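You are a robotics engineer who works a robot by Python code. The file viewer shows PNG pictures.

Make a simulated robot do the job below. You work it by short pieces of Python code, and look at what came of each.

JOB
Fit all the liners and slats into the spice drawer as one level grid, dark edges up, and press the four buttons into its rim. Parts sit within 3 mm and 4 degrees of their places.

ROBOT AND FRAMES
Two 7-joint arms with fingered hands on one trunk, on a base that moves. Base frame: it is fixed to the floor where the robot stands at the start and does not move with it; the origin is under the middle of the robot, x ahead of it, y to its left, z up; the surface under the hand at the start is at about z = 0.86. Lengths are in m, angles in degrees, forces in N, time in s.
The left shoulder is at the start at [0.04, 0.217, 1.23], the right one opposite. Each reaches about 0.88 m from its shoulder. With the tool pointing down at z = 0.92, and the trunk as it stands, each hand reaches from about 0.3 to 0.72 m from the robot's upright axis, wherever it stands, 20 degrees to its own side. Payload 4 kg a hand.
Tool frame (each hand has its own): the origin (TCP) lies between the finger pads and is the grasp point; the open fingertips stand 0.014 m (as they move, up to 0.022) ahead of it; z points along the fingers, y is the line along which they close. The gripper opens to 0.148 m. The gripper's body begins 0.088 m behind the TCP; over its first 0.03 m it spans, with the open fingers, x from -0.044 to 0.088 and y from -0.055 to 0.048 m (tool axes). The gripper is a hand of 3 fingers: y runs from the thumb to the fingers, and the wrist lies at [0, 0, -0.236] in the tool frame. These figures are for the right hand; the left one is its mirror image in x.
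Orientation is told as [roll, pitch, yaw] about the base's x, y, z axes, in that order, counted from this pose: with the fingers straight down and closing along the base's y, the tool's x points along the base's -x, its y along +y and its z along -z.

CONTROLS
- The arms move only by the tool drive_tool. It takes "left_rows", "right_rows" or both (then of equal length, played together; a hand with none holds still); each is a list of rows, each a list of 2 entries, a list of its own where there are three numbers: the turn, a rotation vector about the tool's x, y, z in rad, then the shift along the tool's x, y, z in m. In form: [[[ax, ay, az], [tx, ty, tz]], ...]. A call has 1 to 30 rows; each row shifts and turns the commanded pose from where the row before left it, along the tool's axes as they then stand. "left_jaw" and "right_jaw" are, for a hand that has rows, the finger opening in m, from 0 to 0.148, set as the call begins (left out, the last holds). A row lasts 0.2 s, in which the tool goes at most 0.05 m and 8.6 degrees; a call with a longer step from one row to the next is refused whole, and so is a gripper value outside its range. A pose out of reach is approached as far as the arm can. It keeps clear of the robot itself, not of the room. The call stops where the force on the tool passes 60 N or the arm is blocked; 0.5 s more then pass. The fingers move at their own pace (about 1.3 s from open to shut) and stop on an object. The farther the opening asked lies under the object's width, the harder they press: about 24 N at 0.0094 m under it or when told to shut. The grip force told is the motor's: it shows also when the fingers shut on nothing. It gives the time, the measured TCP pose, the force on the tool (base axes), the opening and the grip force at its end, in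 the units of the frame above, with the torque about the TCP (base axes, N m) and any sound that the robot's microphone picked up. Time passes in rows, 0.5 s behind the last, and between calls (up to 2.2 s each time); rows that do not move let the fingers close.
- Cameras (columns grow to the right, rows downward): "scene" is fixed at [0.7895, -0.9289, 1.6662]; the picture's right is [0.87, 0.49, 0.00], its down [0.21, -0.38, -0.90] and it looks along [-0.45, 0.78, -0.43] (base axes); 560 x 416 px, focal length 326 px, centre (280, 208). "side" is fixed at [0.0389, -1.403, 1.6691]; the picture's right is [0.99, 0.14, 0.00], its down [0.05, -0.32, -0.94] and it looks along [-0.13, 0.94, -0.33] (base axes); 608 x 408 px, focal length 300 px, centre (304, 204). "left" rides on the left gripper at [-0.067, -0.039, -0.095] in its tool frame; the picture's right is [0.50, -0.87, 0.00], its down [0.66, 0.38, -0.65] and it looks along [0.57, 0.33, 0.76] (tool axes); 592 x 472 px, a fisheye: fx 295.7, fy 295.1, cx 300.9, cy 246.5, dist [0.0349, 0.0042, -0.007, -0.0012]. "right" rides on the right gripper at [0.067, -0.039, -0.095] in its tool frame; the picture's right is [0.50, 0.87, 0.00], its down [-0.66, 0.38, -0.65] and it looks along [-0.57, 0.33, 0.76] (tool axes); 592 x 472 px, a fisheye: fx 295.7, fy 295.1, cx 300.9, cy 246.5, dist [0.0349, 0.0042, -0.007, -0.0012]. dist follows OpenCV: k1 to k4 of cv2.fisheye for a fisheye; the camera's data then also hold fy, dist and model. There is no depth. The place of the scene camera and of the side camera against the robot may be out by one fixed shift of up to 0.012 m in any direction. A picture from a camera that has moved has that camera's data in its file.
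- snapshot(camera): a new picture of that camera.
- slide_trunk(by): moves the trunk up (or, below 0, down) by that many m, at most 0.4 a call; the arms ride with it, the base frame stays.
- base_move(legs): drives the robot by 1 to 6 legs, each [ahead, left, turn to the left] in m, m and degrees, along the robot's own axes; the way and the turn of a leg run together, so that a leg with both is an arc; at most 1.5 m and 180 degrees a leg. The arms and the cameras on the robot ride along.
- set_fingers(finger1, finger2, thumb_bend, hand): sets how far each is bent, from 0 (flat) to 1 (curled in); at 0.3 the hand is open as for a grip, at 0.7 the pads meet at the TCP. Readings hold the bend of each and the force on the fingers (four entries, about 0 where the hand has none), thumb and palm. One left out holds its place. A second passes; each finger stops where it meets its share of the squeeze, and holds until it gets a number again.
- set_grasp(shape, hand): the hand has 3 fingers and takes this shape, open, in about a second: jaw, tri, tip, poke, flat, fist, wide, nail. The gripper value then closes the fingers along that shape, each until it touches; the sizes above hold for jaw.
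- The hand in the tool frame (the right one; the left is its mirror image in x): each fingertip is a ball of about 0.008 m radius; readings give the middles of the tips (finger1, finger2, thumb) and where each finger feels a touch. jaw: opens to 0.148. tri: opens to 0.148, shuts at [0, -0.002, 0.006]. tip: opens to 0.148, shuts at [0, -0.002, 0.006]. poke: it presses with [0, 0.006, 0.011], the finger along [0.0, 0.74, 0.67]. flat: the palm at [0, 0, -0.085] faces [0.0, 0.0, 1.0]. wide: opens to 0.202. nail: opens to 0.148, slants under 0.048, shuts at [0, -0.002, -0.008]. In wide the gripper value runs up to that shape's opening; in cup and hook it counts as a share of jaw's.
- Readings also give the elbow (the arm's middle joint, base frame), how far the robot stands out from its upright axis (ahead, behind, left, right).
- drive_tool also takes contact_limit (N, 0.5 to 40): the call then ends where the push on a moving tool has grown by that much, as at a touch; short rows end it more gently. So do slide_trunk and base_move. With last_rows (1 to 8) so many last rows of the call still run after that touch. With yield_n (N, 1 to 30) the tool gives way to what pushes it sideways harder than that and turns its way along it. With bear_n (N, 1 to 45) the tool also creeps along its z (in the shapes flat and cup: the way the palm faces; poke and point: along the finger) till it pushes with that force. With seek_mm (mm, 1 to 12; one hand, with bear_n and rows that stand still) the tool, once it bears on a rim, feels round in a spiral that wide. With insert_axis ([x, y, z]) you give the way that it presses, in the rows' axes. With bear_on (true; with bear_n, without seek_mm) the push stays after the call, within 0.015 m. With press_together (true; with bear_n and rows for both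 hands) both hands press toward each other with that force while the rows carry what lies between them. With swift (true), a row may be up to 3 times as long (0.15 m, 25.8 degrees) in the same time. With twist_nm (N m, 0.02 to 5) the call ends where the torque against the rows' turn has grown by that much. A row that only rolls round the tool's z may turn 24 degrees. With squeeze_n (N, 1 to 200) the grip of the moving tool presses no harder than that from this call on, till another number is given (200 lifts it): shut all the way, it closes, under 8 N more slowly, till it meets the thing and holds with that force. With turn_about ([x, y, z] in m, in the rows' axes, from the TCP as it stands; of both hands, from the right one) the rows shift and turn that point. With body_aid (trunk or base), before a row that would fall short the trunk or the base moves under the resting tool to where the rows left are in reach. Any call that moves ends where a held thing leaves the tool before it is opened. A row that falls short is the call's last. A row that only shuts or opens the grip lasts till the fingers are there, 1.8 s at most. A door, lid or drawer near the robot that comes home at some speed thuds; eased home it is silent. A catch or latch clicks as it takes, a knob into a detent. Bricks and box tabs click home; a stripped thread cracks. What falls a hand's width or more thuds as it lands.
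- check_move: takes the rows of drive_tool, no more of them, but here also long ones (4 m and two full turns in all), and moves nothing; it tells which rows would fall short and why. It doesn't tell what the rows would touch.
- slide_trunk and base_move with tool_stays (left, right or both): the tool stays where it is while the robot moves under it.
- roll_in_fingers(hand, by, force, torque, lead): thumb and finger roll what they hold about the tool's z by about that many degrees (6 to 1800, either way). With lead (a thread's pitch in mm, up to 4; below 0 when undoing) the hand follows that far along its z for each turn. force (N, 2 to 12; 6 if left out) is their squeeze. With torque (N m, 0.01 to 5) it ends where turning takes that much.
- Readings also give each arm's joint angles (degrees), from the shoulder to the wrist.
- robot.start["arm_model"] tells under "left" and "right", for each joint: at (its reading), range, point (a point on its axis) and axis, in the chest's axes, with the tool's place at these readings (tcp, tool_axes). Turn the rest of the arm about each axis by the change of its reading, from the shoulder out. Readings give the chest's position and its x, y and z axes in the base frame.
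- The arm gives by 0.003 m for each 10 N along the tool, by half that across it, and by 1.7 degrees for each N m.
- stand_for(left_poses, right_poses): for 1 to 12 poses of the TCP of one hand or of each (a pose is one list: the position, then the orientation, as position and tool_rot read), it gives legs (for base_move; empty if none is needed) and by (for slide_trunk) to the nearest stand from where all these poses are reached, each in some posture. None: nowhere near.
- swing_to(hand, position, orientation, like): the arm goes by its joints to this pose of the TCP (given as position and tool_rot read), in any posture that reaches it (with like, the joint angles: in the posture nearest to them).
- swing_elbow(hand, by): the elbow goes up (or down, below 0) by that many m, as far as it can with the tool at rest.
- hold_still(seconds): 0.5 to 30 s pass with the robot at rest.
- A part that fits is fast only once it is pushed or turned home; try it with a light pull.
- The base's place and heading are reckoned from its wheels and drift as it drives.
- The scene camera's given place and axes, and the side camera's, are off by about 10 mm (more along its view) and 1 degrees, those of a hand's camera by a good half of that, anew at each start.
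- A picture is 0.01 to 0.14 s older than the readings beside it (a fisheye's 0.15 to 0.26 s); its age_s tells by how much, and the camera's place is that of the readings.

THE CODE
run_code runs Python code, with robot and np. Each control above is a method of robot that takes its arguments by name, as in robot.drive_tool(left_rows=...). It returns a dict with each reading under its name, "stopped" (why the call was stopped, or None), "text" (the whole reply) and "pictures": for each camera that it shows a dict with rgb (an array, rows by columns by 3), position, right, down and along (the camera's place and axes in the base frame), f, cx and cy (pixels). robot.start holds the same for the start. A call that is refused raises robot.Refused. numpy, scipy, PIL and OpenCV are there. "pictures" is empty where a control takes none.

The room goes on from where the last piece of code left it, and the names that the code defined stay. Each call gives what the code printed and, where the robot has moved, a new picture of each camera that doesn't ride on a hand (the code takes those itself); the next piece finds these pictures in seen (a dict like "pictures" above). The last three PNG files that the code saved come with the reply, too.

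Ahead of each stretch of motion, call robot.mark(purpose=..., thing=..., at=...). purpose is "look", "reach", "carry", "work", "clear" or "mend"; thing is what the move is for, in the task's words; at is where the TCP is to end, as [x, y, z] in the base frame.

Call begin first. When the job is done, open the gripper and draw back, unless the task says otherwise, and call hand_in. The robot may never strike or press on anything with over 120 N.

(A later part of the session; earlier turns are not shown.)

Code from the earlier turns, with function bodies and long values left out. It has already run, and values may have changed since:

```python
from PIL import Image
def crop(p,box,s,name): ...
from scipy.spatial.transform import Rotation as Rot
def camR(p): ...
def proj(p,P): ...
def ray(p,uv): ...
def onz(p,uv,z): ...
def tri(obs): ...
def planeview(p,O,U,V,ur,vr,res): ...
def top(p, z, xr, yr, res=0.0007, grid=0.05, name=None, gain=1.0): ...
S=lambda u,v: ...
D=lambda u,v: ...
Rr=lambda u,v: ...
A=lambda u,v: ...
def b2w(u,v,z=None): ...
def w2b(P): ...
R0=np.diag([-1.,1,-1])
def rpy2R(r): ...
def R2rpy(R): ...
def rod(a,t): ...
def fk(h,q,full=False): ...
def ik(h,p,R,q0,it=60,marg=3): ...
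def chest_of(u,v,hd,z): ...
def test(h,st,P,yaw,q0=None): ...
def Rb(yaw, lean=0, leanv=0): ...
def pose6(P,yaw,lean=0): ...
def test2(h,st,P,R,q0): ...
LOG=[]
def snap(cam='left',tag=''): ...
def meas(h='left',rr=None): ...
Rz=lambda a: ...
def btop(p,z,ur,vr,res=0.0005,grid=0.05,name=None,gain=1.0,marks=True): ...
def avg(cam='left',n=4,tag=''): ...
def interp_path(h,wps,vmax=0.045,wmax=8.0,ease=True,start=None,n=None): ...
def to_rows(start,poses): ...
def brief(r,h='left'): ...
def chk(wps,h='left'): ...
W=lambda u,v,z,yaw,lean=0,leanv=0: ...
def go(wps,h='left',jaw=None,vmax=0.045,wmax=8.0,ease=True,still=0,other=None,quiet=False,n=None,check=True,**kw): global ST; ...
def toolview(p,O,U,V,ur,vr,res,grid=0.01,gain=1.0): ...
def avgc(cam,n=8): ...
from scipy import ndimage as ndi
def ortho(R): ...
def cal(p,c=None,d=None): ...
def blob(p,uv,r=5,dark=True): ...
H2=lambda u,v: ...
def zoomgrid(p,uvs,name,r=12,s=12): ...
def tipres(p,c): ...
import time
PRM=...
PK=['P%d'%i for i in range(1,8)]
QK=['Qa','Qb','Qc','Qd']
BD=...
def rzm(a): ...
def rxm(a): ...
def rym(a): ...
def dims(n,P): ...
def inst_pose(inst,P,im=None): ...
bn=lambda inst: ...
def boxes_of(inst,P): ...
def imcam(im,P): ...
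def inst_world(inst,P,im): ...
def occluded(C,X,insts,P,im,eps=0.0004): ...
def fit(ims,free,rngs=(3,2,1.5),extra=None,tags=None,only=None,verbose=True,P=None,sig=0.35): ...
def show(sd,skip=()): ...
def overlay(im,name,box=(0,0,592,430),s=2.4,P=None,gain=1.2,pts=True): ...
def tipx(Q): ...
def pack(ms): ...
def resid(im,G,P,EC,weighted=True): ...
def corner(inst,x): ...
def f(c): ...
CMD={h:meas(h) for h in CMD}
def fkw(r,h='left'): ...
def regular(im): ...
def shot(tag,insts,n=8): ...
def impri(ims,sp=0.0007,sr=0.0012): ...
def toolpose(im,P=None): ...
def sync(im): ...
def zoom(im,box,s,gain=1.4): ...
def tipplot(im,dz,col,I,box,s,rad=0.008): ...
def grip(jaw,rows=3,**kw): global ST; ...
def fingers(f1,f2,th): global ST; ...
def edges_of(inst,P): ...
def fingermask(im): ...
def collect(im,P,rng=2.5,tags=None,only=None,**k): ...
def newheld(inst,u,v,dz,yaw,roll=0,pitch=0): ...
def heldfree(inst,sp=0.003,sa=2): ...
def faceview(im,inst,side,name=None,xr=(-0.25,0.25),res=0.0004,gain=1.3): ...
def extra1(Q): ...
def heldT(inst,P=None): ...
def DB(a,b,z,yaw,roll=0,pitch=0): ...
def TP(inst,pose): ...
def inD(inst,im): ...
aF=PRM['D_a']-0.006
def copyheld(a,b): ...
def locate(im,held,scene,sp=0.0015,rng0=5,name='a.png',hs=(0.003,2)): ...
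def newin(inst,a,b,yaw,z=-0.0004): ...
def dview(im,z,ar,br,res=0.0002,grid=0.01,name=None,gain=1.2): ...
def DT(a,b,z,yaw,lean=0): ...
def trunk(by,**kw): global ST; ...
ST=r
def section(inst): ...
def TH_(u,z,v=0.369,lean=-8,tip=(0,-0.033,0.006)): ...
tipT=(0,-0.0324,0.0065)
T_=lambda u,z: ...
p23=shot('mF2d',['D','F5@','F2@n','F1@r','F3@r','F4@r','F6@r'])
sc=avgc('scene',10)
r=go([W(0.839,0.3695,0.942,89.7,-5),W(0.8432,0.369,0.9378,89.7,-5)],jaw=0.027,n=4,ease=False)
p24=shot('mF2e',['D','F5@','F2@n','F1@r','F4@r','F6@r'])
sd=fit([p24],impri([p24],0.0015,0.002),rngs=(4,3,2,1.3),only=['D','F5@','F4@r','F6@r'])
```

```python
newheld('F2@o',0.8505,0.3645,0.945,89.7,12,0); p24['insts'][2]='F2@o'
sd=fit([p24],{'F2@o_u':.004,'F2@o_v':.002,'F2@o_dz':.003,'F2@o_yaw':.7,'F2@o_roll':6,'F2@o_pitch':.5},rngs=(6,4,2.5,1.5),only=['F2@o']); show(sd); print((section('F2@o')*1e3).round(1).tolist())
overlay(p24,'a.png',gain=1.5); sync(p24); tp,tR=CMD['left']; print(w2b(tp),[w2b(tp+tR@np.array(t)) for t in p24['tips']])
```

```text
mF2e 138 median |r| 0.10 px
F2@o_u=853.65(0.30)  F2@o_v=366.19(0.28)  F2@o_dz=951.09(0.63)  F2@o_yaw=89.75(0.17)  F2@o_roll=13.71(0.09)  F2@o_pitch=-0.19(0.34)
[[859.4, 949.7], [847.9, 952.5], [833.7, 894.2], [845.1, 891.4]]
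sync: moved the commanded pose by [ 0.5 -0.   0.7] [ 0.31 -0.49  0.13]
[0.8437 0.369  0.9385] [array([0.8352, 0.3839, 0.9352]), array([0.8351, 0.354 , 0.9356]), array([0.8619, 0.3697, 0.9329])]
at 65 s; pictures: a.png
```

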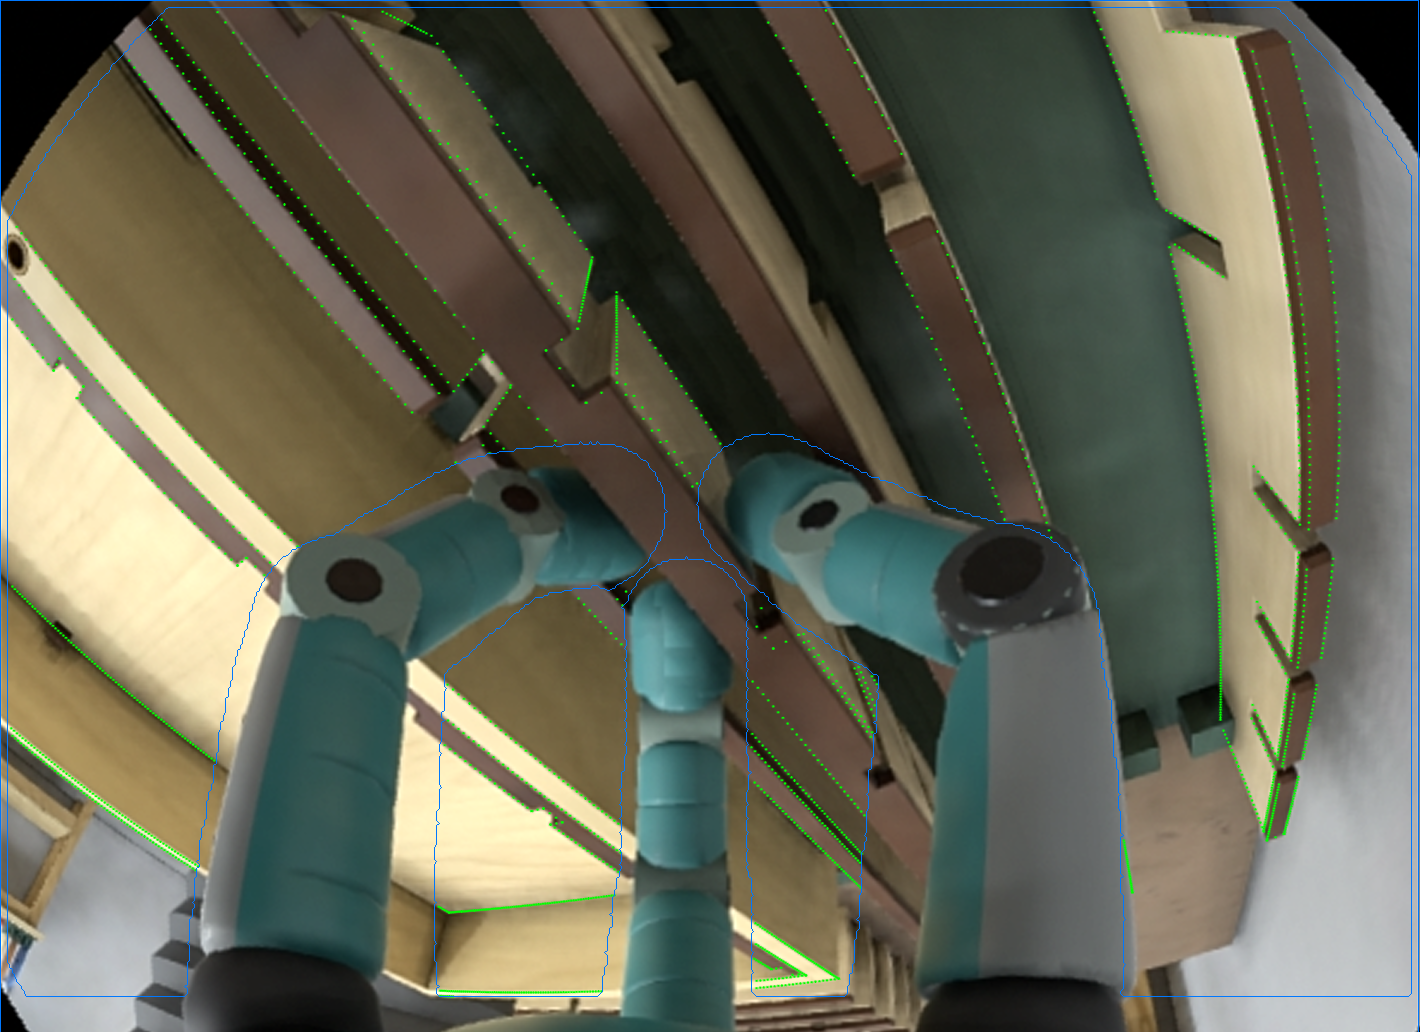

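```python
from scipy.spatial import cKDTree
_fm=fingermask
def fingermask(im):
    m=_fm(im); rgb=ndi.gaussian_filter(im['rgb'].astype(float),(0.7,0.7,0)); R_,G_,B_=rgb.transpose(2,0,1)
    warm=((R_>G_*1.04)&(G_>B_*1.17))|((R_>G_*1.13)&(R_>B_*1.12))
    F=m&~warm; F=ndi.binary_opening(F,iterations=1); F=ndi.binary_closing(np.pad(F,8,mode='edge'),iterations=3)[8:-8,8:-8]
    lab,n=ndi.label(~F); sz=ndi.sum(~F,lab,range(1,n+1)); inside=ndi.mean(m,lab,range(1,n+1))
    for i in range(n):
        if sz[i]<1500 and inside[i]>0.97: F[lab==i+1]=True
    F=ndi.binary_dilation(F,iterations=3)&ndi.binary_dilation(m,iterations=1)
    F[415:]=True; yy,xx=np.mgrid[:472,:592]; F[np.hypot(xx-300.9,yy-246.5)>335]=True; F[:4]=True; F[:,:4]=True; F[:,-4:]=True
    return F
def inward(inst,P,a,tag):
    if inst=='D': return None
    B=BD[bn(inst)]
    if tag=='top': return (0,-np.sign(a[1]),0)
    if tag in('band','bot'): return (0,0,1)
    if tag=='end': return (-np.sign(a[0]),0,0)
    if tag=='grob': return (0,-B['side'],0)
    if tag=='gro':
        keys=PK if B['kind'][0]=='L' else QK; x=min((P[k] for k in keys),key=lambda x:abs(x-a[0])); return (np.sign(a[0]-x),0,0)
def collect(im,P,rng=2.5,step=5,tags=None,minsep=2.2,ming=4,only=None):
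    only=only or im.get('use'); q=imcam(im,P); C=q['position']; insts=im['insts']
    if 'mask' not in im: im['mask']=fingermask(im)|im.get('mask2',False)
    if 'lin' not in im: im['lin']=[ndi.spline_filter(im['rgb'][...,c].astype(float),3) for c in range(3)]
    S_=[];ALL=[]
    for inst in insts:
        o,R=inst_world(inst,P,im); cl_=R.T@(C-o)
        for ei,(a,b,tag) in enumerate(edges_of(inst,P)):
            A_=o+R@np.array(a); B_=o+R@np.array(b); ts=np.linspace(0,1,41); uv=proj(q,A_+ts[:,None]*(B_-A_))
            ok=uv[:,0]>-100
            if ok.sum()<2: continue
            dl=np.linalg.norm(np.diff(uv,axis=0),axis=1)*(ok[1:]&ok[:-1]); cl=np.r_[0,np.cumsum(dl)]
            if cl[-1]<3.5: continue
            T=(B_-A_)/np.linalg.norm(B_-A_); tt=np.interp(np.arange(0,cl[-1],1.0),cl,ts); ALL.append((np.full(len(tt),hash((inst,ei))),A_+tt[:,None]*(B_-A_),np.tile(T,(len(tt),1))))
            if (only and inst not in only) or (tags and tag not in tags): continue
            iw=inward(inst,P,a,tag); facing=iw is not None and (cl_-np.array(a))@np.array(iw)<0
            st=step if cl[-1]>25 else 3
            n=max(1,int((cl[-1]-3)/st))
            for t in np.interp(1.5+(np.arange(n)+0.5)*(cl[-1]-3)/n,cl,ts): S_.append((inst,ei,tag,t,A_+t*(B_-A_),T,min(2.,(cl[-1]-3)/2),None if iw is None else R@np.array(iw),facing))
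    if not S_: return []
    X=np.array([s[4] for s in S_]); T=np.array([s[5] for s in S_]); uv=proj(q,X); tg=proj(q,X+1e-4*T)-uv; tg/=np.linalg.norm(tg,axis=1)[:,None]+1e-12; nr=np.stack([-tg[:,1],tg[:,0]],1)
    ok=(uv[:,0]>3)&(uv[:,0]<588)&(uv[:,1]>3)&(uv[:,1]<468); iu=np.clip(np.round(uv).astype(int),0,[591,471]); ok&=~im['mask'][iu[:,1],iu[:,0]]
    ok&=~occluded(C,X,insts,P,im)
    ida,XA,TA=(np.concatenate([a[i] for a in ALL]) for i in range(3)); ua=proj(q,XA); va=(ua[:,0]>-5)&(ua[:,0]<600)&(ua[:,1]>-5)&(ua[:,1]<430); ida,XA,TA,ua=ida[va],XA[va],TA[va],ua[va]
    va=~occluded(C,XA,insts,P,im); ta=proj(q,XA+1e-4*TA)-ua; ta/=np.linalg.norm(ta,axis=1)[:,None]+1e-12; ua,ida,ta=ua[va],ida[va],ta[va]
    tree=cKDTree(ua); out=[]; offs=np.arange(-rng-3,rng+3.01,0.2)
    for i in np.where(ok)[0]:
        s=S_[i]; nb=tree.query_ball_point(uv[i],minsep); me=hash((s[0],s[1]))
        if any(ida[j]!=me and abs(ta[j]@tg[i])>0.8 and abs((ua[j]-uv[i])@nr[i])>0.3 for j in nb): continue
        al=np.linspace(-s[6],s[6],5); pts=uv[i]+offs[:,None,None]*nr[i]+al[None,:,None]*tg[i]
        prof=np.stack([ndi.map_coordinates(c,[pts[...,1],pts[...,0]],order=3,prefilter=False,mode='nearest').mean(1) for c in im['lin']],1)
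        g=ndi.gaussian_filter1d(prof,2.5,axis=0,order=1,mode='nearest')/0.2
        lum=g.mean(1); ch=g-lum[:,None]; mag=np.sqrt(lum**2+4*(ch**2).mean(1))
        pk=[j for j in range(1,len(offs)-1) if abs(offs[j])<=rng and mag[j]>=mag[j-1] and mag[j]>mag[j+1] and mag[j]>ming]
        if s[7] is not None and pk:
            sg=1 if (proj(q,X[i]+1e-4*s[7])-uv[i])@nr[i]>0 else -1; br=(prof[:,0]-2*prof[:,1]+prof[:,2])/(prof.sum(1)+20); k2=[]
            for j in pk:
                bi=br[j+sg*7]; bo=br[j-sg*7]; bi2=br[j+sg*12]; bo2=br[j-sg*12]
                if s[2]=='bot': good=bi<0.03
                elif s[2]=='band': good=bi>0.01 and bo2<0.02 and bi-bo2>0.025
                elif s[8] and s[2] in('top','grob'): good=bi2>0.015 and bo>0.015
                elif s[8]: good=bi2>0.015
                else: good=bi2>0.015 and bi2-bo2>0.015 or (bi2>0.03 and mag[j]>8 and bo2<0.05)
                if good: k2.append(j)
            pk=k2
        if not pk: continue
        j=max(pk,key=lambda j:mag[j]*np.exp(-0.5*(offs[j]/(0.8*rng))**2))
        d=offs[j]+0.2*0.5*(mag[j-1]-mag[j+1])/(mag[j-1]-2*mag[j]+mag[j+1])
        out.append(dict(inst=s[0],ei=s[1],tag=s[2],t=s[3],uv=uv[i]+d*nr[i],n=nr[i],w=min(1,mag[j]/12),d=d,face=0.))
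    return out
for im in LOG: im.pop('mask',None)
newheld('F2@o',0.8505,0.3645,0.945,89.7,12,0)
sd=fit([p24],{'F2@o_u':.004,'F2@o_v':.002,'F2@o_dz':.003,'F2@o_yaw':.7,'F2@o_roll':6,'F2@o_pitch':.5},rngs=(6,4,2.5,1.5),only=['F2@o']); show(sd); print((section('F2@o')*1e3).round(1).tolist())
overlay(p24,'a.png',gain=1.5);
```

```text
mF2e 187 median |r| 0.18 px
F2@o_u=849.11(0.15)  F2@o_v=364.33(0.17)  F2@o_dz=944.13(0.27)  F2@o_yaw=90.06(0.08)  F2@o_roll=11.84(0.10)  F2@o_pitch=0.47(0.16)
[[854.9, 942.9], [843.3, 945.3], [831.0, 886.6], [842.6, 884.2]]
at 65 s; pictures: a.png
```

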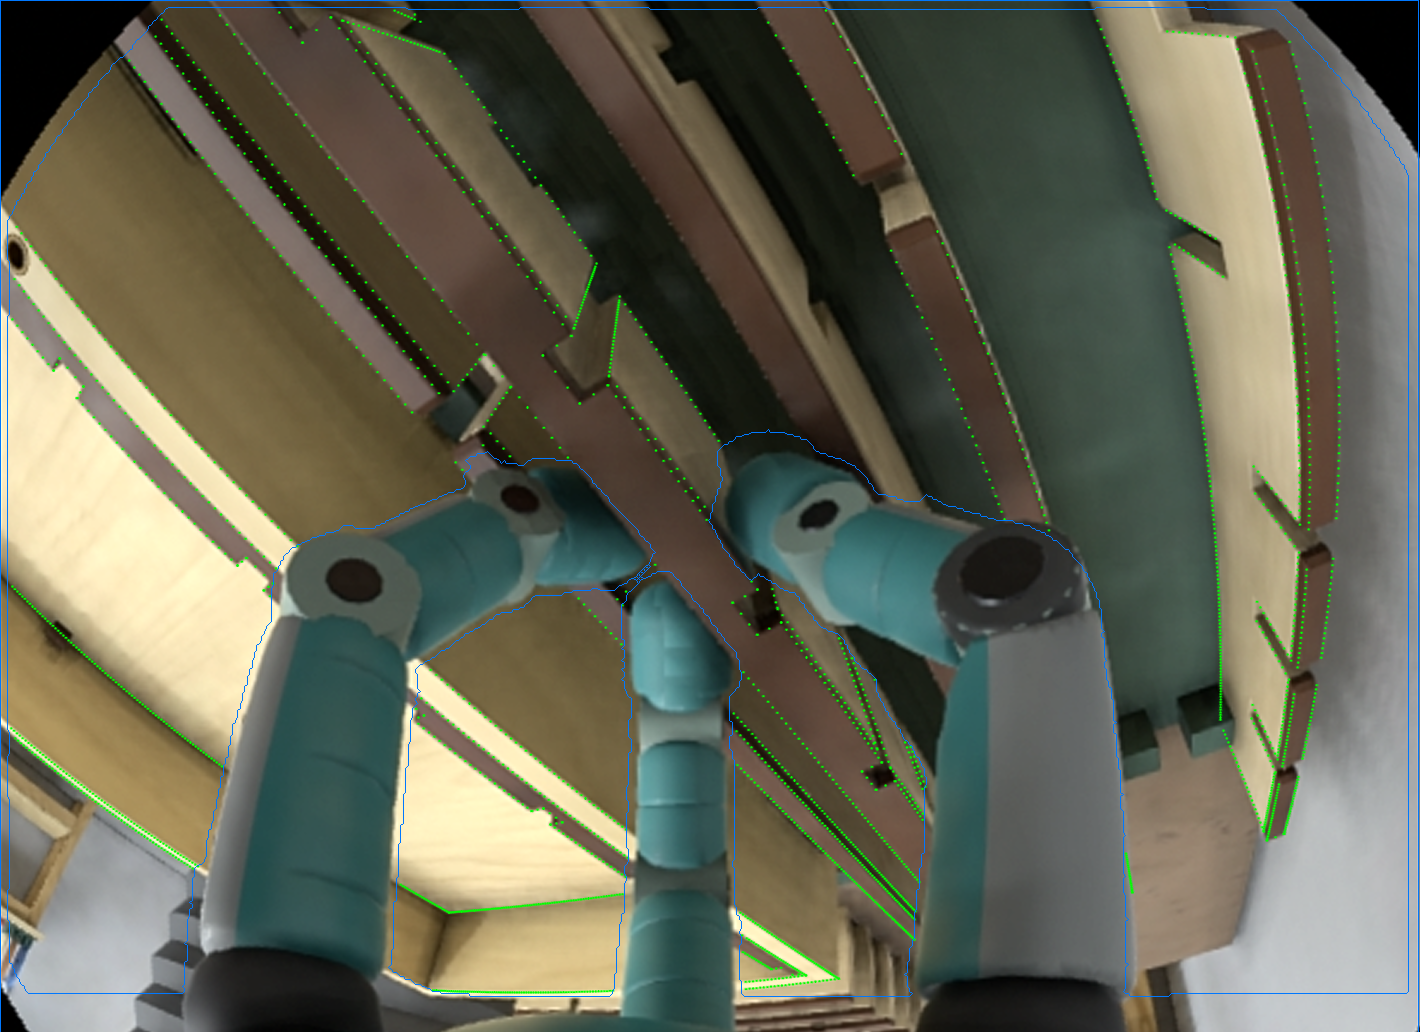

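```python
r=go([TH_(0.8462,0.9304,lean=-11.5,tip=(0,-0.005,0.005))],n=4,ease=False,contact_limit=6); print(r['left_fingertips'],r.get('left_touch'))
r=fingers(0.65,0.65,0.75)
def held_from(inst_w,inst_h,im):
    o,R=inst_pose(inst_w,PRM); tp,tR=toolpose(im); F=tR@R0; x=F.T@(o-tp); yaw,pitch,roll=Rot.from_matrix(F.T@R).as_euler('ZYX',degrees=True); newheld(inst_h,x[0],x[1],x[2],yaw,roll,pitch)
p25=shot('gF2b',['D','F5@','F2#b','F1@r','F4@r','F6@r'])
sd=fit([p25],impri([p25],0.0015,0.002),rngs=(4,3,2,1.3),only=['D','F5@','F4@r','F6@r']); show(sd)
held_from('F2@o','F2#b',p25)
sd=fit([p25],heldfree('F2#b'),rngs=(8,5,3,2,1.3),only=['F2#b']); show(sd); overlay(p25,'a.png',gain=1.5);
```

```text
t 66.2 stop=stopped in row 4 (left hand): the held thing left the tool; the commanded pose is now the measured one  uvz [0.8454 0.3685 0.9345] rpy [ 8.7  0.2 89.6]  err mm [ 3.1 -0.5 -1.8] deg [-0.16 -2.8  -0.1 ]
   F [0.6 0.7 0.5] M [0.01 0.03 0.02] w 0.026 gf 0.1 ff [0.0, 0.1, 0.0, 0.0, 0.4, 0.1] q [91.5, 77.1, -122.3, 58.7, -95.7, 86.3, -14.7] chest z 1.2957
   >> left joints allow a turn about the tool's z of: [150.0, -180.0]
   >> stopped in row 4 (left hand): the held thing left the tool; the commanded pose is now the measured one
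[[-0.0187, 0.0115, 0.0066], [0.0183, 0.0096, 0.0053], [0.0003, -0.0217, 0.0058]] [None, None, [0.0008, -0.0178, 0.006]]
t 67.2 stop=None  uvz [0.8447 0.3703 0.9363] rpy [ 8.7  0.1 89.6]  err mm [-0.7  1.8  1.8] deg [ 0.1 -0.   0. ]
   F [ 2.1 -0.1  1.5] M [-0.05 -0.09 -0.03] w 0.0125 gf 15.5 ff [7.4, 7.4, 0.0, 0.1, 16.5, 0.1] q [91.6, 77.2, -122.3, 58.8, -95.8, 86.3, -14.7] chest z 1.2957
   bend [0.64, 0.64, 0.7] tips [[-0.0156, 0.0099, 0.0064], [0.016, 0.0102, 0.0057], [0.0009, -0.0125, 0.0081]] touch [[-0.0163, 0.0053, 0.0061], [0.0162, 0.005, 0.006], [-0.0001, -0.0078, 0.0072]]
Traceback (most recent call last):
  File "code18", line 181, in fit
    GS=[pack(collect(im,P,rng,tags=tags,only=only)) for im in ims]
             ~~~~~~~^^^^^^^^^^^^^^^^^^^^^^^^^^^^^^
  File "code59", line 29, in collect
    o,R=inst_world(inst,P,im); cl_=R.T@(C-o)
        ~~~~~~~~~~^^^^^^^^^^^
  File "code18", line 94, in inst_world
    o,R=inst_pose(inst,P,im)
        ~~~~~~~~~^^^^^^^^^^^
  File "code18", line 28, in inst_pose
    R=rzm(P[inst+'_yaw'])@rym(P[inst+'_pitch'])@rxm(P[inst+'_roll'])
          ~^^^^^^^^^^^^^
KeyError: 'F2#b_yaw'
at 67 s; pictures: scene, side
```

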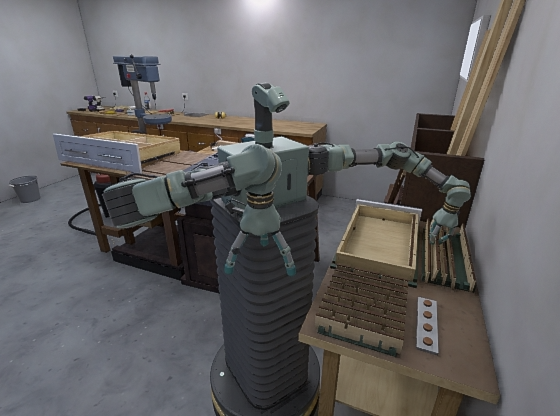

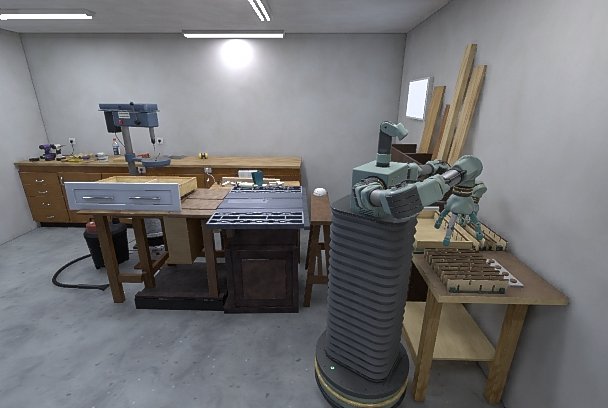

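```python
held_from('F2@o','F2#b',p25)
sd=fit([p25],impri([p25],0.0015,0.002),rngs=(4,3,2,1.3),only=['D','F5@','F4@r','F6@r']); show(sd)
held_from('F2@o','F2#b',p25); Image.fromarray(zoom(p25,np.array([0,0,592,430]),2.3,1.5)).save('b.png')
PRM['F2#b_v']=-0.002
sd=fit([p25],heldfree('F2#b'),rngs=(10,6,3,2,1.3),only=['F2#b']); show(sd); overlay(p25,'a.png',gain=1.5); inD('F2#b',p25);
```

```text
gF2b 558 median |r| 0.18 px
i_gF2b_0=0.15(0.02)  i_gF2b_1=-0.00(0.02)  i_gF2b_2=0.08(0.02)  i_gF2b_3=-0.84(0.05)  i_gF2b_4=-1.35(0.12)  i_gF2b_5=-0.19(0.04)
gF2b 169 median |r| 0.12 px
F2#b_u=-4.00(0.10)  F2#b_v=3.07(0.08)  F2#b_dz=9.46(0.17)  F2#b_yaw=0.11(0.06)  F2#b_roll=-2.80(0.09)  F2#b_pitch=0.10(0.13)
F2#b in the drawer: mm [227.54   1.01  13.12] yaw 90.17 pitch 0.04 roll 5.85  bottom ends [ 222.2 -237.6  -45.6] [220.8 239.5 -46. ]
at 67 s; pictures: b.png, a.png
```

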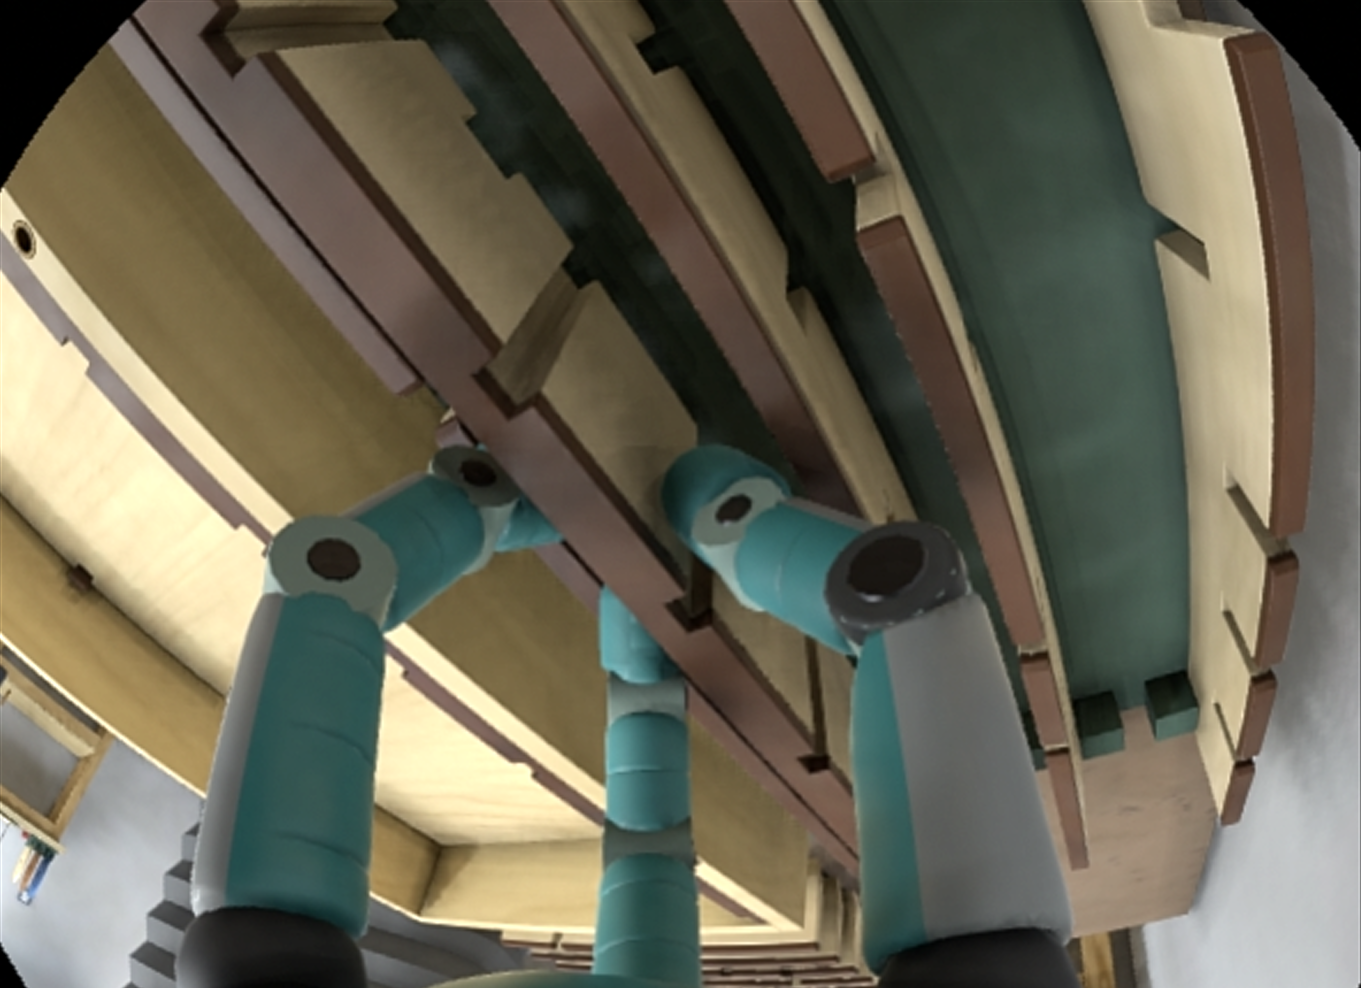

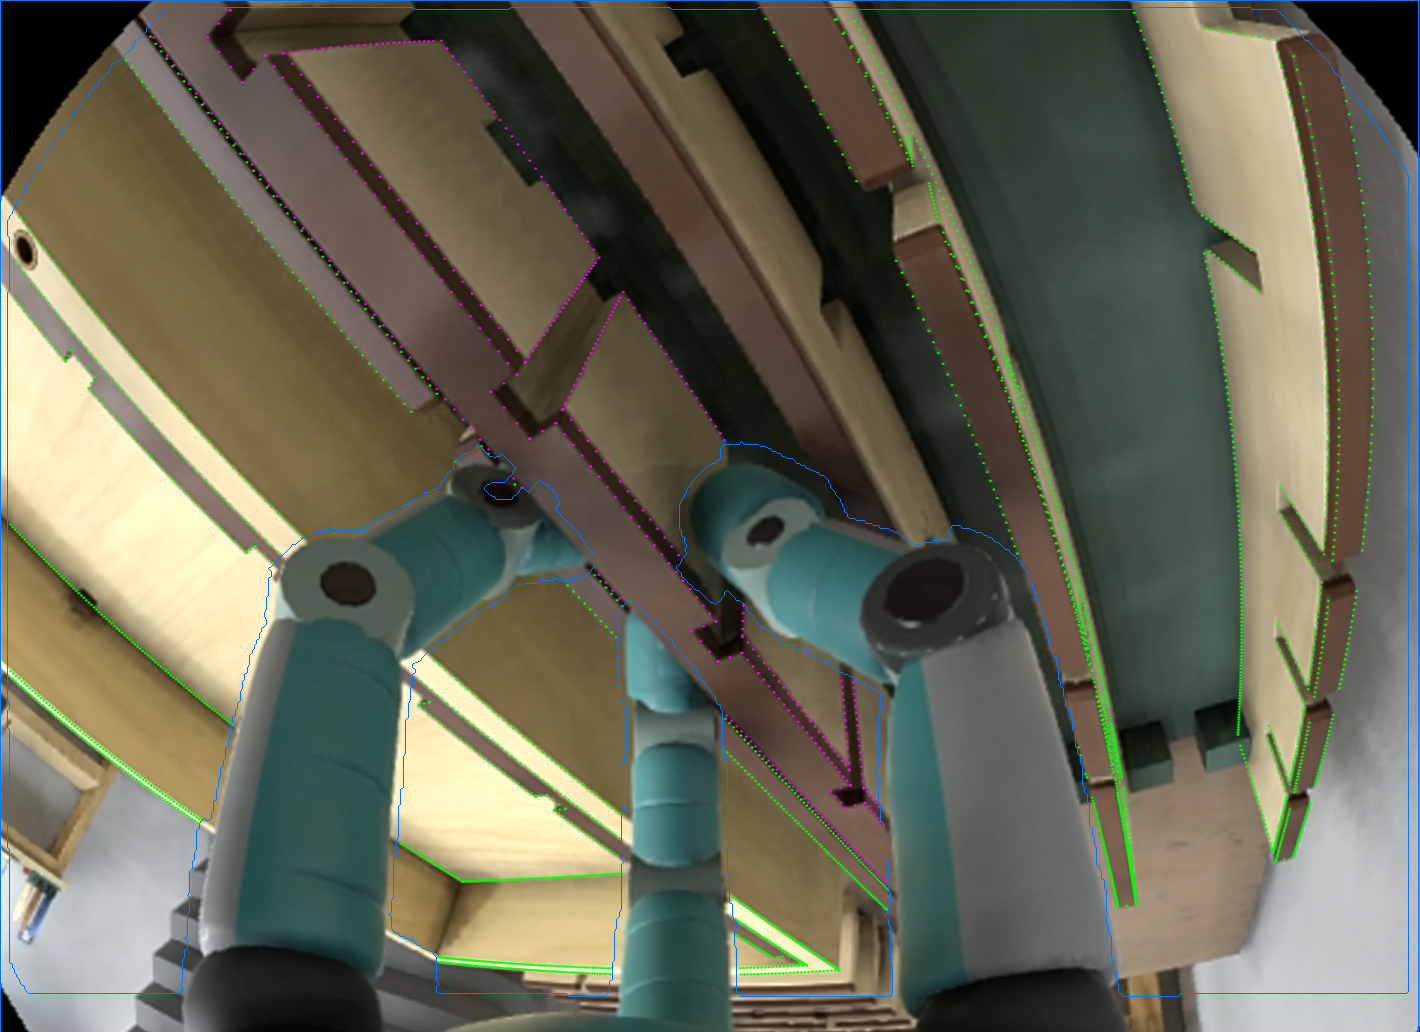

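```python
sync(p25)
robot.mark(purpose='carry',thing='second long liner',at=list(DT(-0.137,0.003,0.018,90)[0]))
r=go([TP('F2#b',DB(0.2272,0.001,0.026,90.1,3))],vmax=0.003,wmax=1,still=1); print(r['left_bend'],r['left_fingertips'],r.get('left_touch'))
copyheld('F2#b','F2#c'); p26=shot('cF2c',['D','F5@','F2#c','F1@r','F4@r','F6@r']); locate(p26,'F2#c',['D','F5@','F4@r','F6@r'],rng0=8)
```

```text
sync: moved the commanded pose by [-1.1  0.3  1.6] [ 0.24 -0.05  0.14]
t 68.8 stop=None  uvz [0.8436 0.3691 0.9475] rpy [ 6.2  0.1 89.7]  err mm [-0.9  0.4 -1.6] deg [-0.18  0.41  0.03]
   F [ 0.1  0.5 -2.4] M [-0.02 -0.02 -0.01] w 0.0126 gf 15.5 ff [7.5, 7.6, 0.0, 0.1, 15.7, 0.0] q [94.9, 80.4, -121.4, 64.0, -100.2, 86.1, -11.3] chest z 1.2957
   >> left joints allow a turn about the tool's z of: [160.0, -180.0]
[0.65, 0.65, 0.7] [[-0.0152, 0.009, 0.0045], [0.0162, 0.008, 0.0061], [-0.0003, -0.0131, 0.0086]] [[-0.0152, 0.002, 0.0087], [0.0161, 0.0033, 0.0093], [0.0004, -0.0089, 0.009]]
cF2c 567 median |r| 0.17 px
i_cF2c_0=-0.12(0.02)  i_cF2c_1=0.18(0.03)  i_cF2c_2=0.05(0.02)  i_cF2c_3=-0.97(0.05)  i_cF2c_4=-0.62(0.13)  i_cF2c_5=0.71(0.05)
cF2c 119 median |r| 0.11 px
F2#c_u=-4.40(0.32)  F2#c_v=2.16(0.24)  F2#c_dz=10.51(0.40)  F2#c_yaw=0.67(0.14)  F2#c_roll=-0.01(0.17)  F2#c_pitch=1.03(0.26)
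F2#c in the drawer: mm [227.32   0.94  25.5 ] yaw 90.84 pitch 1.09 roll 6.34  bottom ends [ 224.3 -238.8  -28.8] [217.3 238.2 -37.9]
at 69 s; pictures: scene, side, a.png
```

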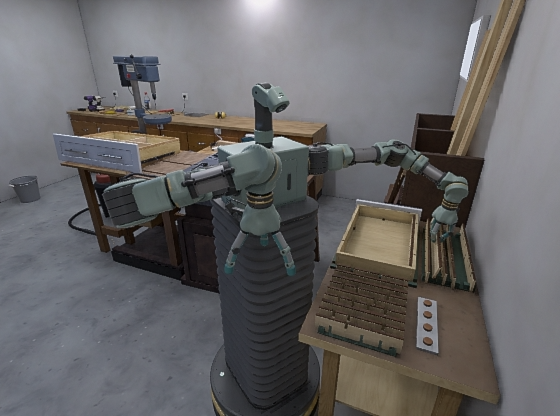

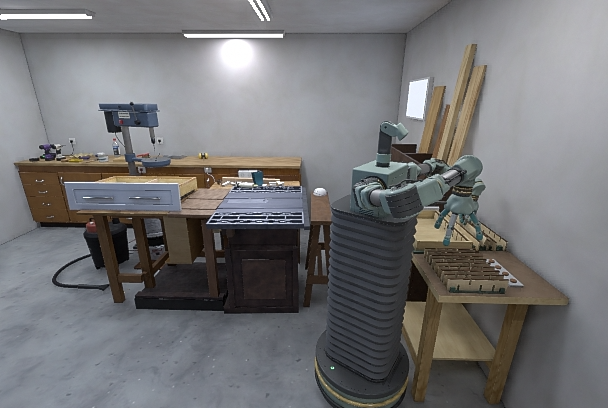

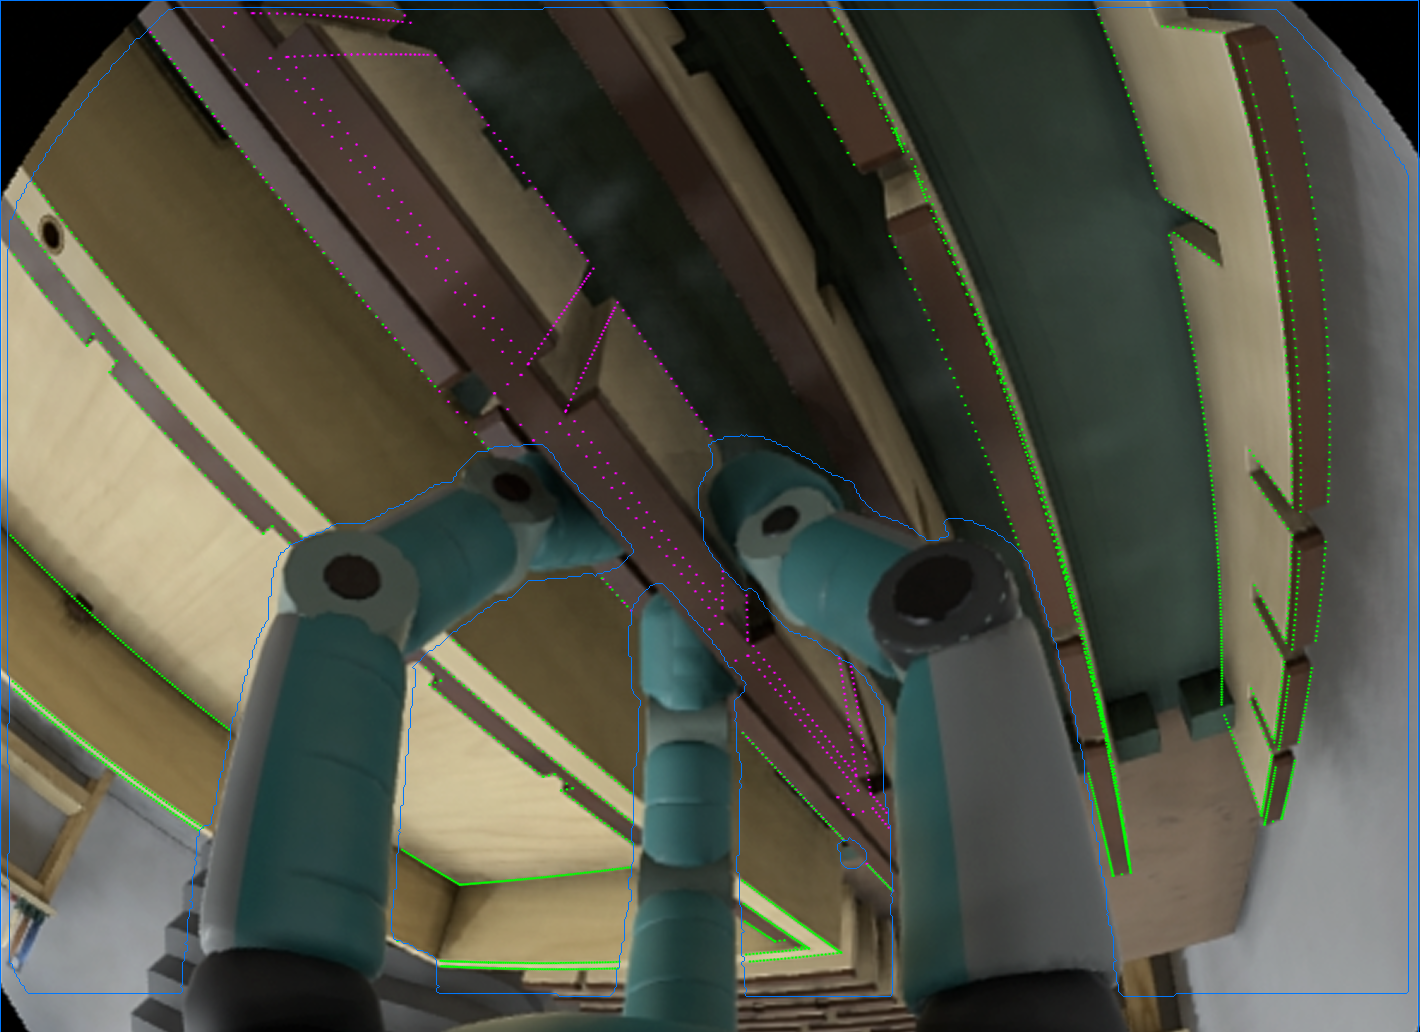

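```python
def score(im,inst,P):
    ms=collect(im,P,1.5,only=[inst]); return sum(m['w']*np.exp(-0.5*(m['d']/0.5)**2) for m in ms)
def fitheld(im,inst,dv=(-0.006,-0.003,0,0.003),dr=(-4,0,4),sp=0.003,sa=2,quiet=False):
    base={k:PRM[k] for k in heldfree(inst)}; res=[]; keep=im['insts']; im['insts']=[inst]+[n for n in keep if n=='D' or ('@' in n and not n.endswith('@r'))]
    for a in dv:
        for b in dr:
            P=dict(PRM); P.update(base); P[inst+'_v']+=a; P[inst+'_roll']+=b*(1 if abs(P[inst+'_yaw'])<90 else -1)
            try: fit([im],heldfree(inst,sp,sa),rngs=(7,4,2),only=[inst],verbose=False,P=P)
            except Exception as e: continue
            res.append((score(im,inst,P),{k:P[k] for k in base}))
    res.sort(key=lambda x:-x[0]); PRM.update(res[0][1]); im['insts']=keep
    sd=fit([im],heldfree(inst,sp,sa),rngs=(2,1.3),only=[inst],verbose=not quiet)
    if not quiet: print('scores',[round(x[0]) for x in res]); show(sd)
t0=time.time(); fitheld(p26,'F2#c'); print(time.time()-t0); inD('F2#c',p26); overlay(p26,'a.png',gain=1.5);
```

```text
cF2c 169 median |r| 0.13 px
scores [133, 133, 131, 101, 90, 88, 87, 70, 63, 58, 46, 22]
F2#c_u=-4.17(0.11)  F2#c_v=-3.64(0.10)  F2#c_dz=8.78(0.19)  F2#c_yaw=0.29(0.06)  F2#c_roll=6.16(0.08)  F2#c_pitch=-0.19(0.14)
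15.149437189102173
F2#c in the drawer: mm [232.9    1.17  23.14] yaw 90.32 pitch -0.09 roll 12.51  bottom ends [ 221.4 -237.4  -35. ] [218.7 239.8 -34.3]
at 69 s; pictures: a.png
```

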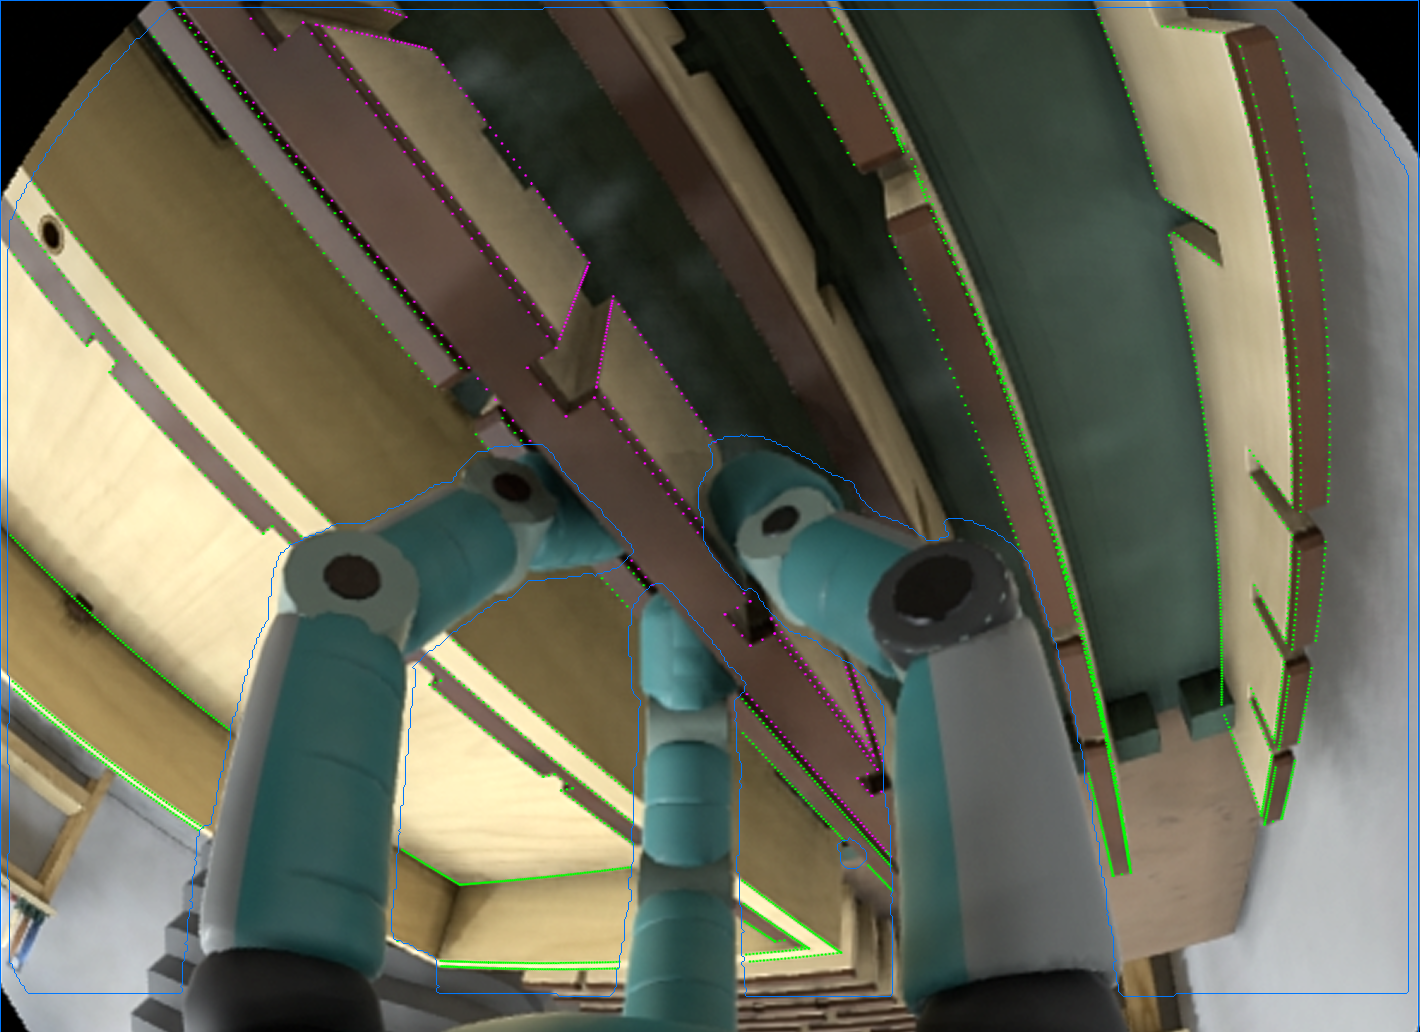

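```python
sync(p26)
r=go([TP('F2#c',DB(0.2285,0.001,0.045,90.1,3)),TP('F2#c',DB(0.228,0.001,0.072,90,0))],vmax=0.008,wmax=2.5,still=1); print(r['left_bend'],r['left_fingertips'],r.get('left_touch'))
copyheld('F2#c','F2#d'); p27=shot('cF2d',['D','F5@','F2#d','F1@r','F4@r','F6@r']); locate(p27,None,['D','F5@','F4@r','F6@r'],name=None); fitheld(p27,'F2#d',dv=(-0.003,0,0.003)); inD('F2#d',p27); overlay(p27,'a.png',gain=1.5);
```

```text
sync: moved the commanded pose by [-1.   0.3 -1.5] [-0.21  0.55  0.07]
t 70.9 stop=None  uvz [0.8409 0.368  0.9965] rpy [-6.8  0.4 89.5]  err mm [ 0.4 -0.9  0.9] deg [-0.25 -0.63  0.12]
   F [-0.5 -0.7 -1.6] M [0.   0.01 0.01] w 0.0126 gf 15.1 ff [7.7, 7.7, 0.1, 0.1, 15.6, 0.0] q [102.5, 93.3, -113.5, 84.4, -117.4, 86.1, 0.2] chest z 1.2957
   >> left joints allow a turn about the tool's z of: [170.0, -170.0]
[0.65, 0.65, 0.7] [[-0.0152, 0.009, 0.0045], [0.0162, 0.008, 0.0061], [-0.0003, -0.0131, 0.0086]] [[-0.0151, 0.0033, 0.01], [0.0151, 0.0029, 0.0093], [-0.0007, -0.009, 0.0097]]
cF2d 515 median |r| 0.12 px
i_cF2d_0=0.12(0.03)  i_cF2d_1=0.40(0.02)  i_cF2d_2=-0.13(0.02)  i_cF2d_3=-0.47(0.08)  i_cF2d_4=-0.07(0.14)  i_cF2d_5=-0.50(0.07)
cF2d 193 median |r| 0.19 px
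scores [138, 138, 138, 138, 137, 136, 115, 108, 101]
F2#d_u=-4.17(0.10)  F2#d_v=-3.77(0.10)  F2#d_dz=8.63(0.19)  F2#d_yaw=0.30(0.06)  F2#d_roll=6.32(0.09)  F2#d_pitch=-0.17(0.13)
F2#d in the drawer: mm [228.35   1.38  72.07] yaw 89.97 pitch 0.05 roll -0.11  bottom ends [ 228.4 -237.3   13.1] [228.6 239.9  12.7]
at 71 s; pictures: scene, side, a.png
```

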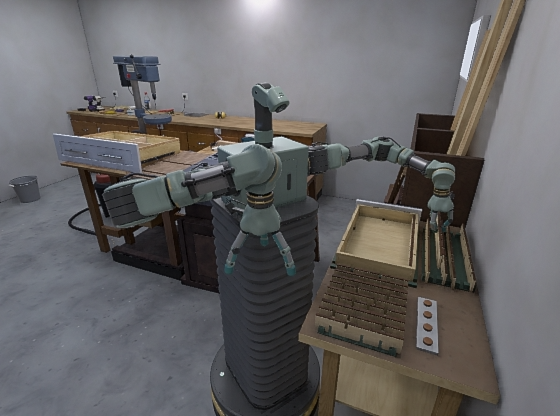

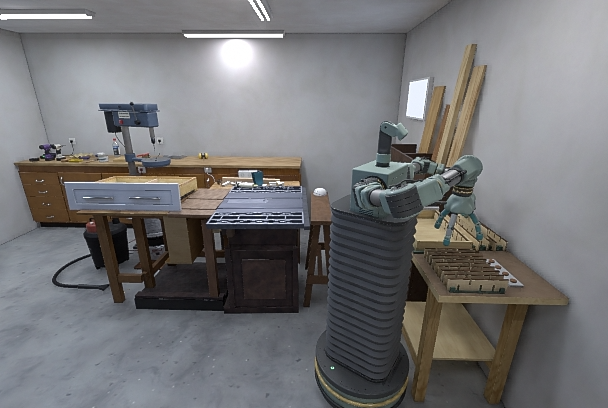

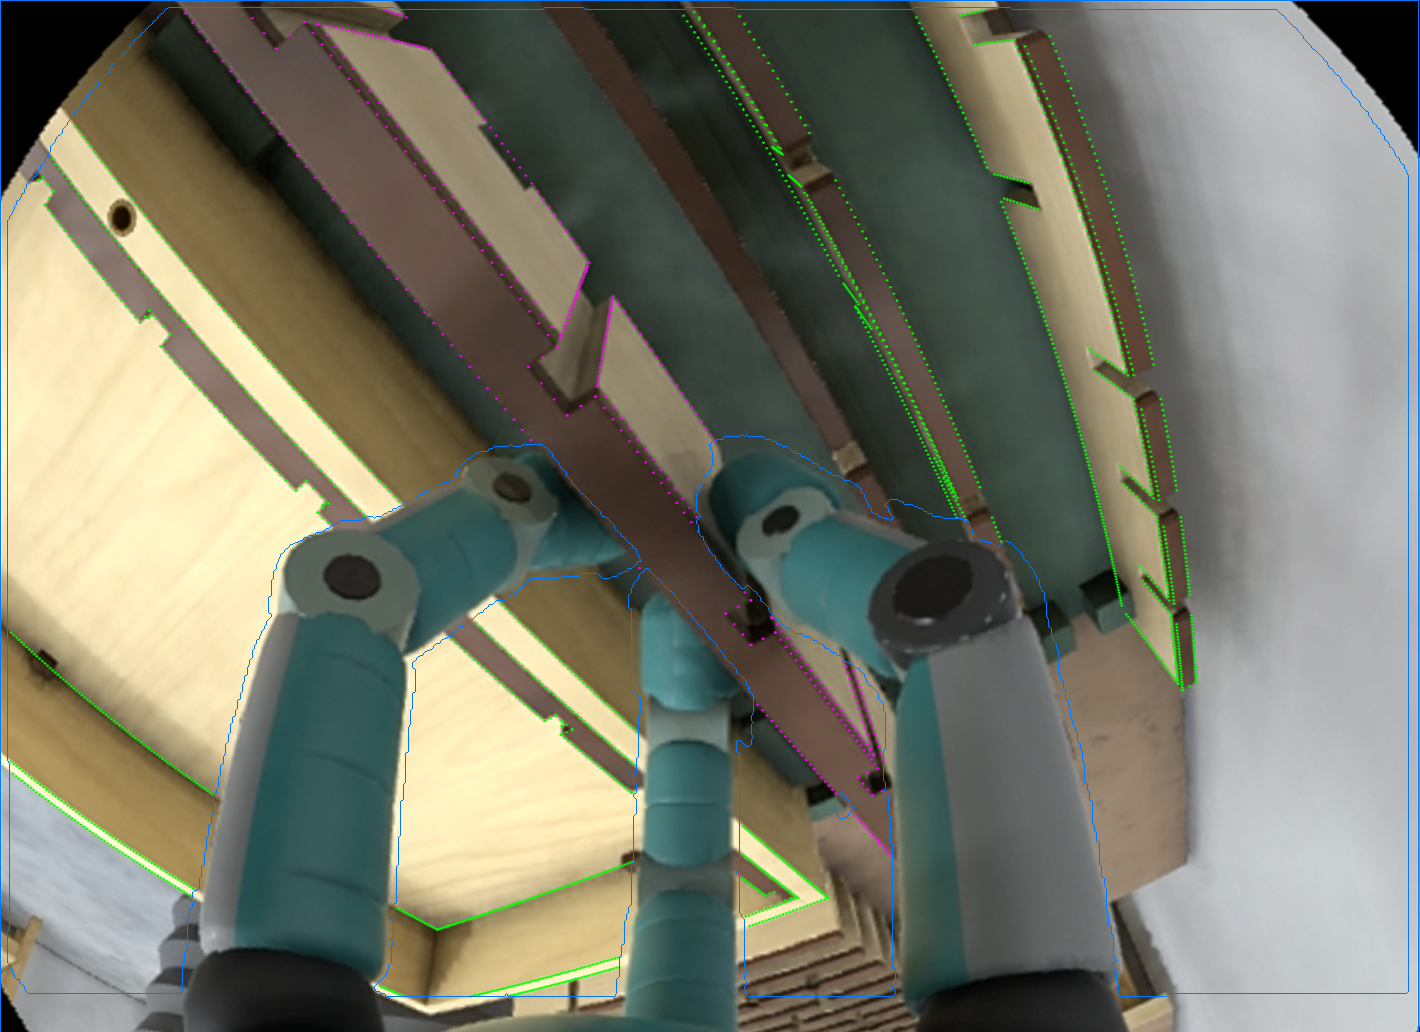

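```python
sync(p27)
path=[TP('F2#d',DB(0.0,0,0.072,93)),TP('F2#d',DB(-0.085,0,0.070,97.5)),TP('F2#d',DB(-0.090,0,0.04,97.5)),TP('F2#d',DB(-aF+0.006,0,0.03,90)),TP('F2#d',DB(-aF+0.001,0,0.02,90,1.0))]
chk(path)
path2=[TP('F2#d',DB(0.0,0,0.072,87)),TP('F2#d',DB(-0.085,0,0.070,82.5)),TP('F2#d',DB(-0.090,0,0.04,82.5)),TP('F2#d',DB(-aF+0.006,0,0.03,90)),TP('F2#d',DB(-aF+0.001,0,0.02,90,1.0))]
chk(path2); print(ST['trunk travel left (down, up)'])
def simq(path,cz=None,q0=None):
    q=np.array(q0 if q0 is not None else ST['left_joint angles']); C=np.array(ST['chest axes']).T; c=np.array(ST['chest position']); 
    if cz: c[2]=cz
    ps=interp_path('left',path)
    for i,(p,R) in enumerate(ps):
        q,e,el=ik('left',C.T@(p-c),C.T@R,q,marg=1)
        if i%3==0 or i==len(ps)-1: print(w2b(p),np.round(q).astype(int),'%.4f'%e,np.round(w2b(c+C@el),2))
simq(path)
```

```text
sync: moved the commanded pose by [0.2 0.4 0.2] [-0.03 -0.26 -0.04]
every row is in reach
left fingertips at the last pose, as now bent (base frame): [[0.422, 0.439, 0.937], [0.427, 0.408, 0.936], [0.447, 0.427, 0.935]]
every row is in reach
left fingertips at the last pose, as now bent (base frame): [[0.422, 0.439, 0.937], [0.426, 0.408, 0.936], [0.447, 0.427, 0.936]]
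[-0.466, 0.039]
[0.8186 0.3693 0.9958] [ 102   96 -113   89 -119   87    2] 0.0000 [0.54 0.47 1.28]
[0.6861 0.3691 0.9958] [ 100  115 -109  118 -131   95   12] 0.0000 [0.42 0.52 1.26]
[0.5535 0.3692 0.9944] [  96  135 -108  140 -137   96   18] 0.0000 [0.3  0.52 1.26]
[0.4797 0.3699 0.9438] [  96  146 -122  143 -144   86   10] 0.0043 [0.23 0.51 1.25]
at 71 s; pictures: scene, side
```

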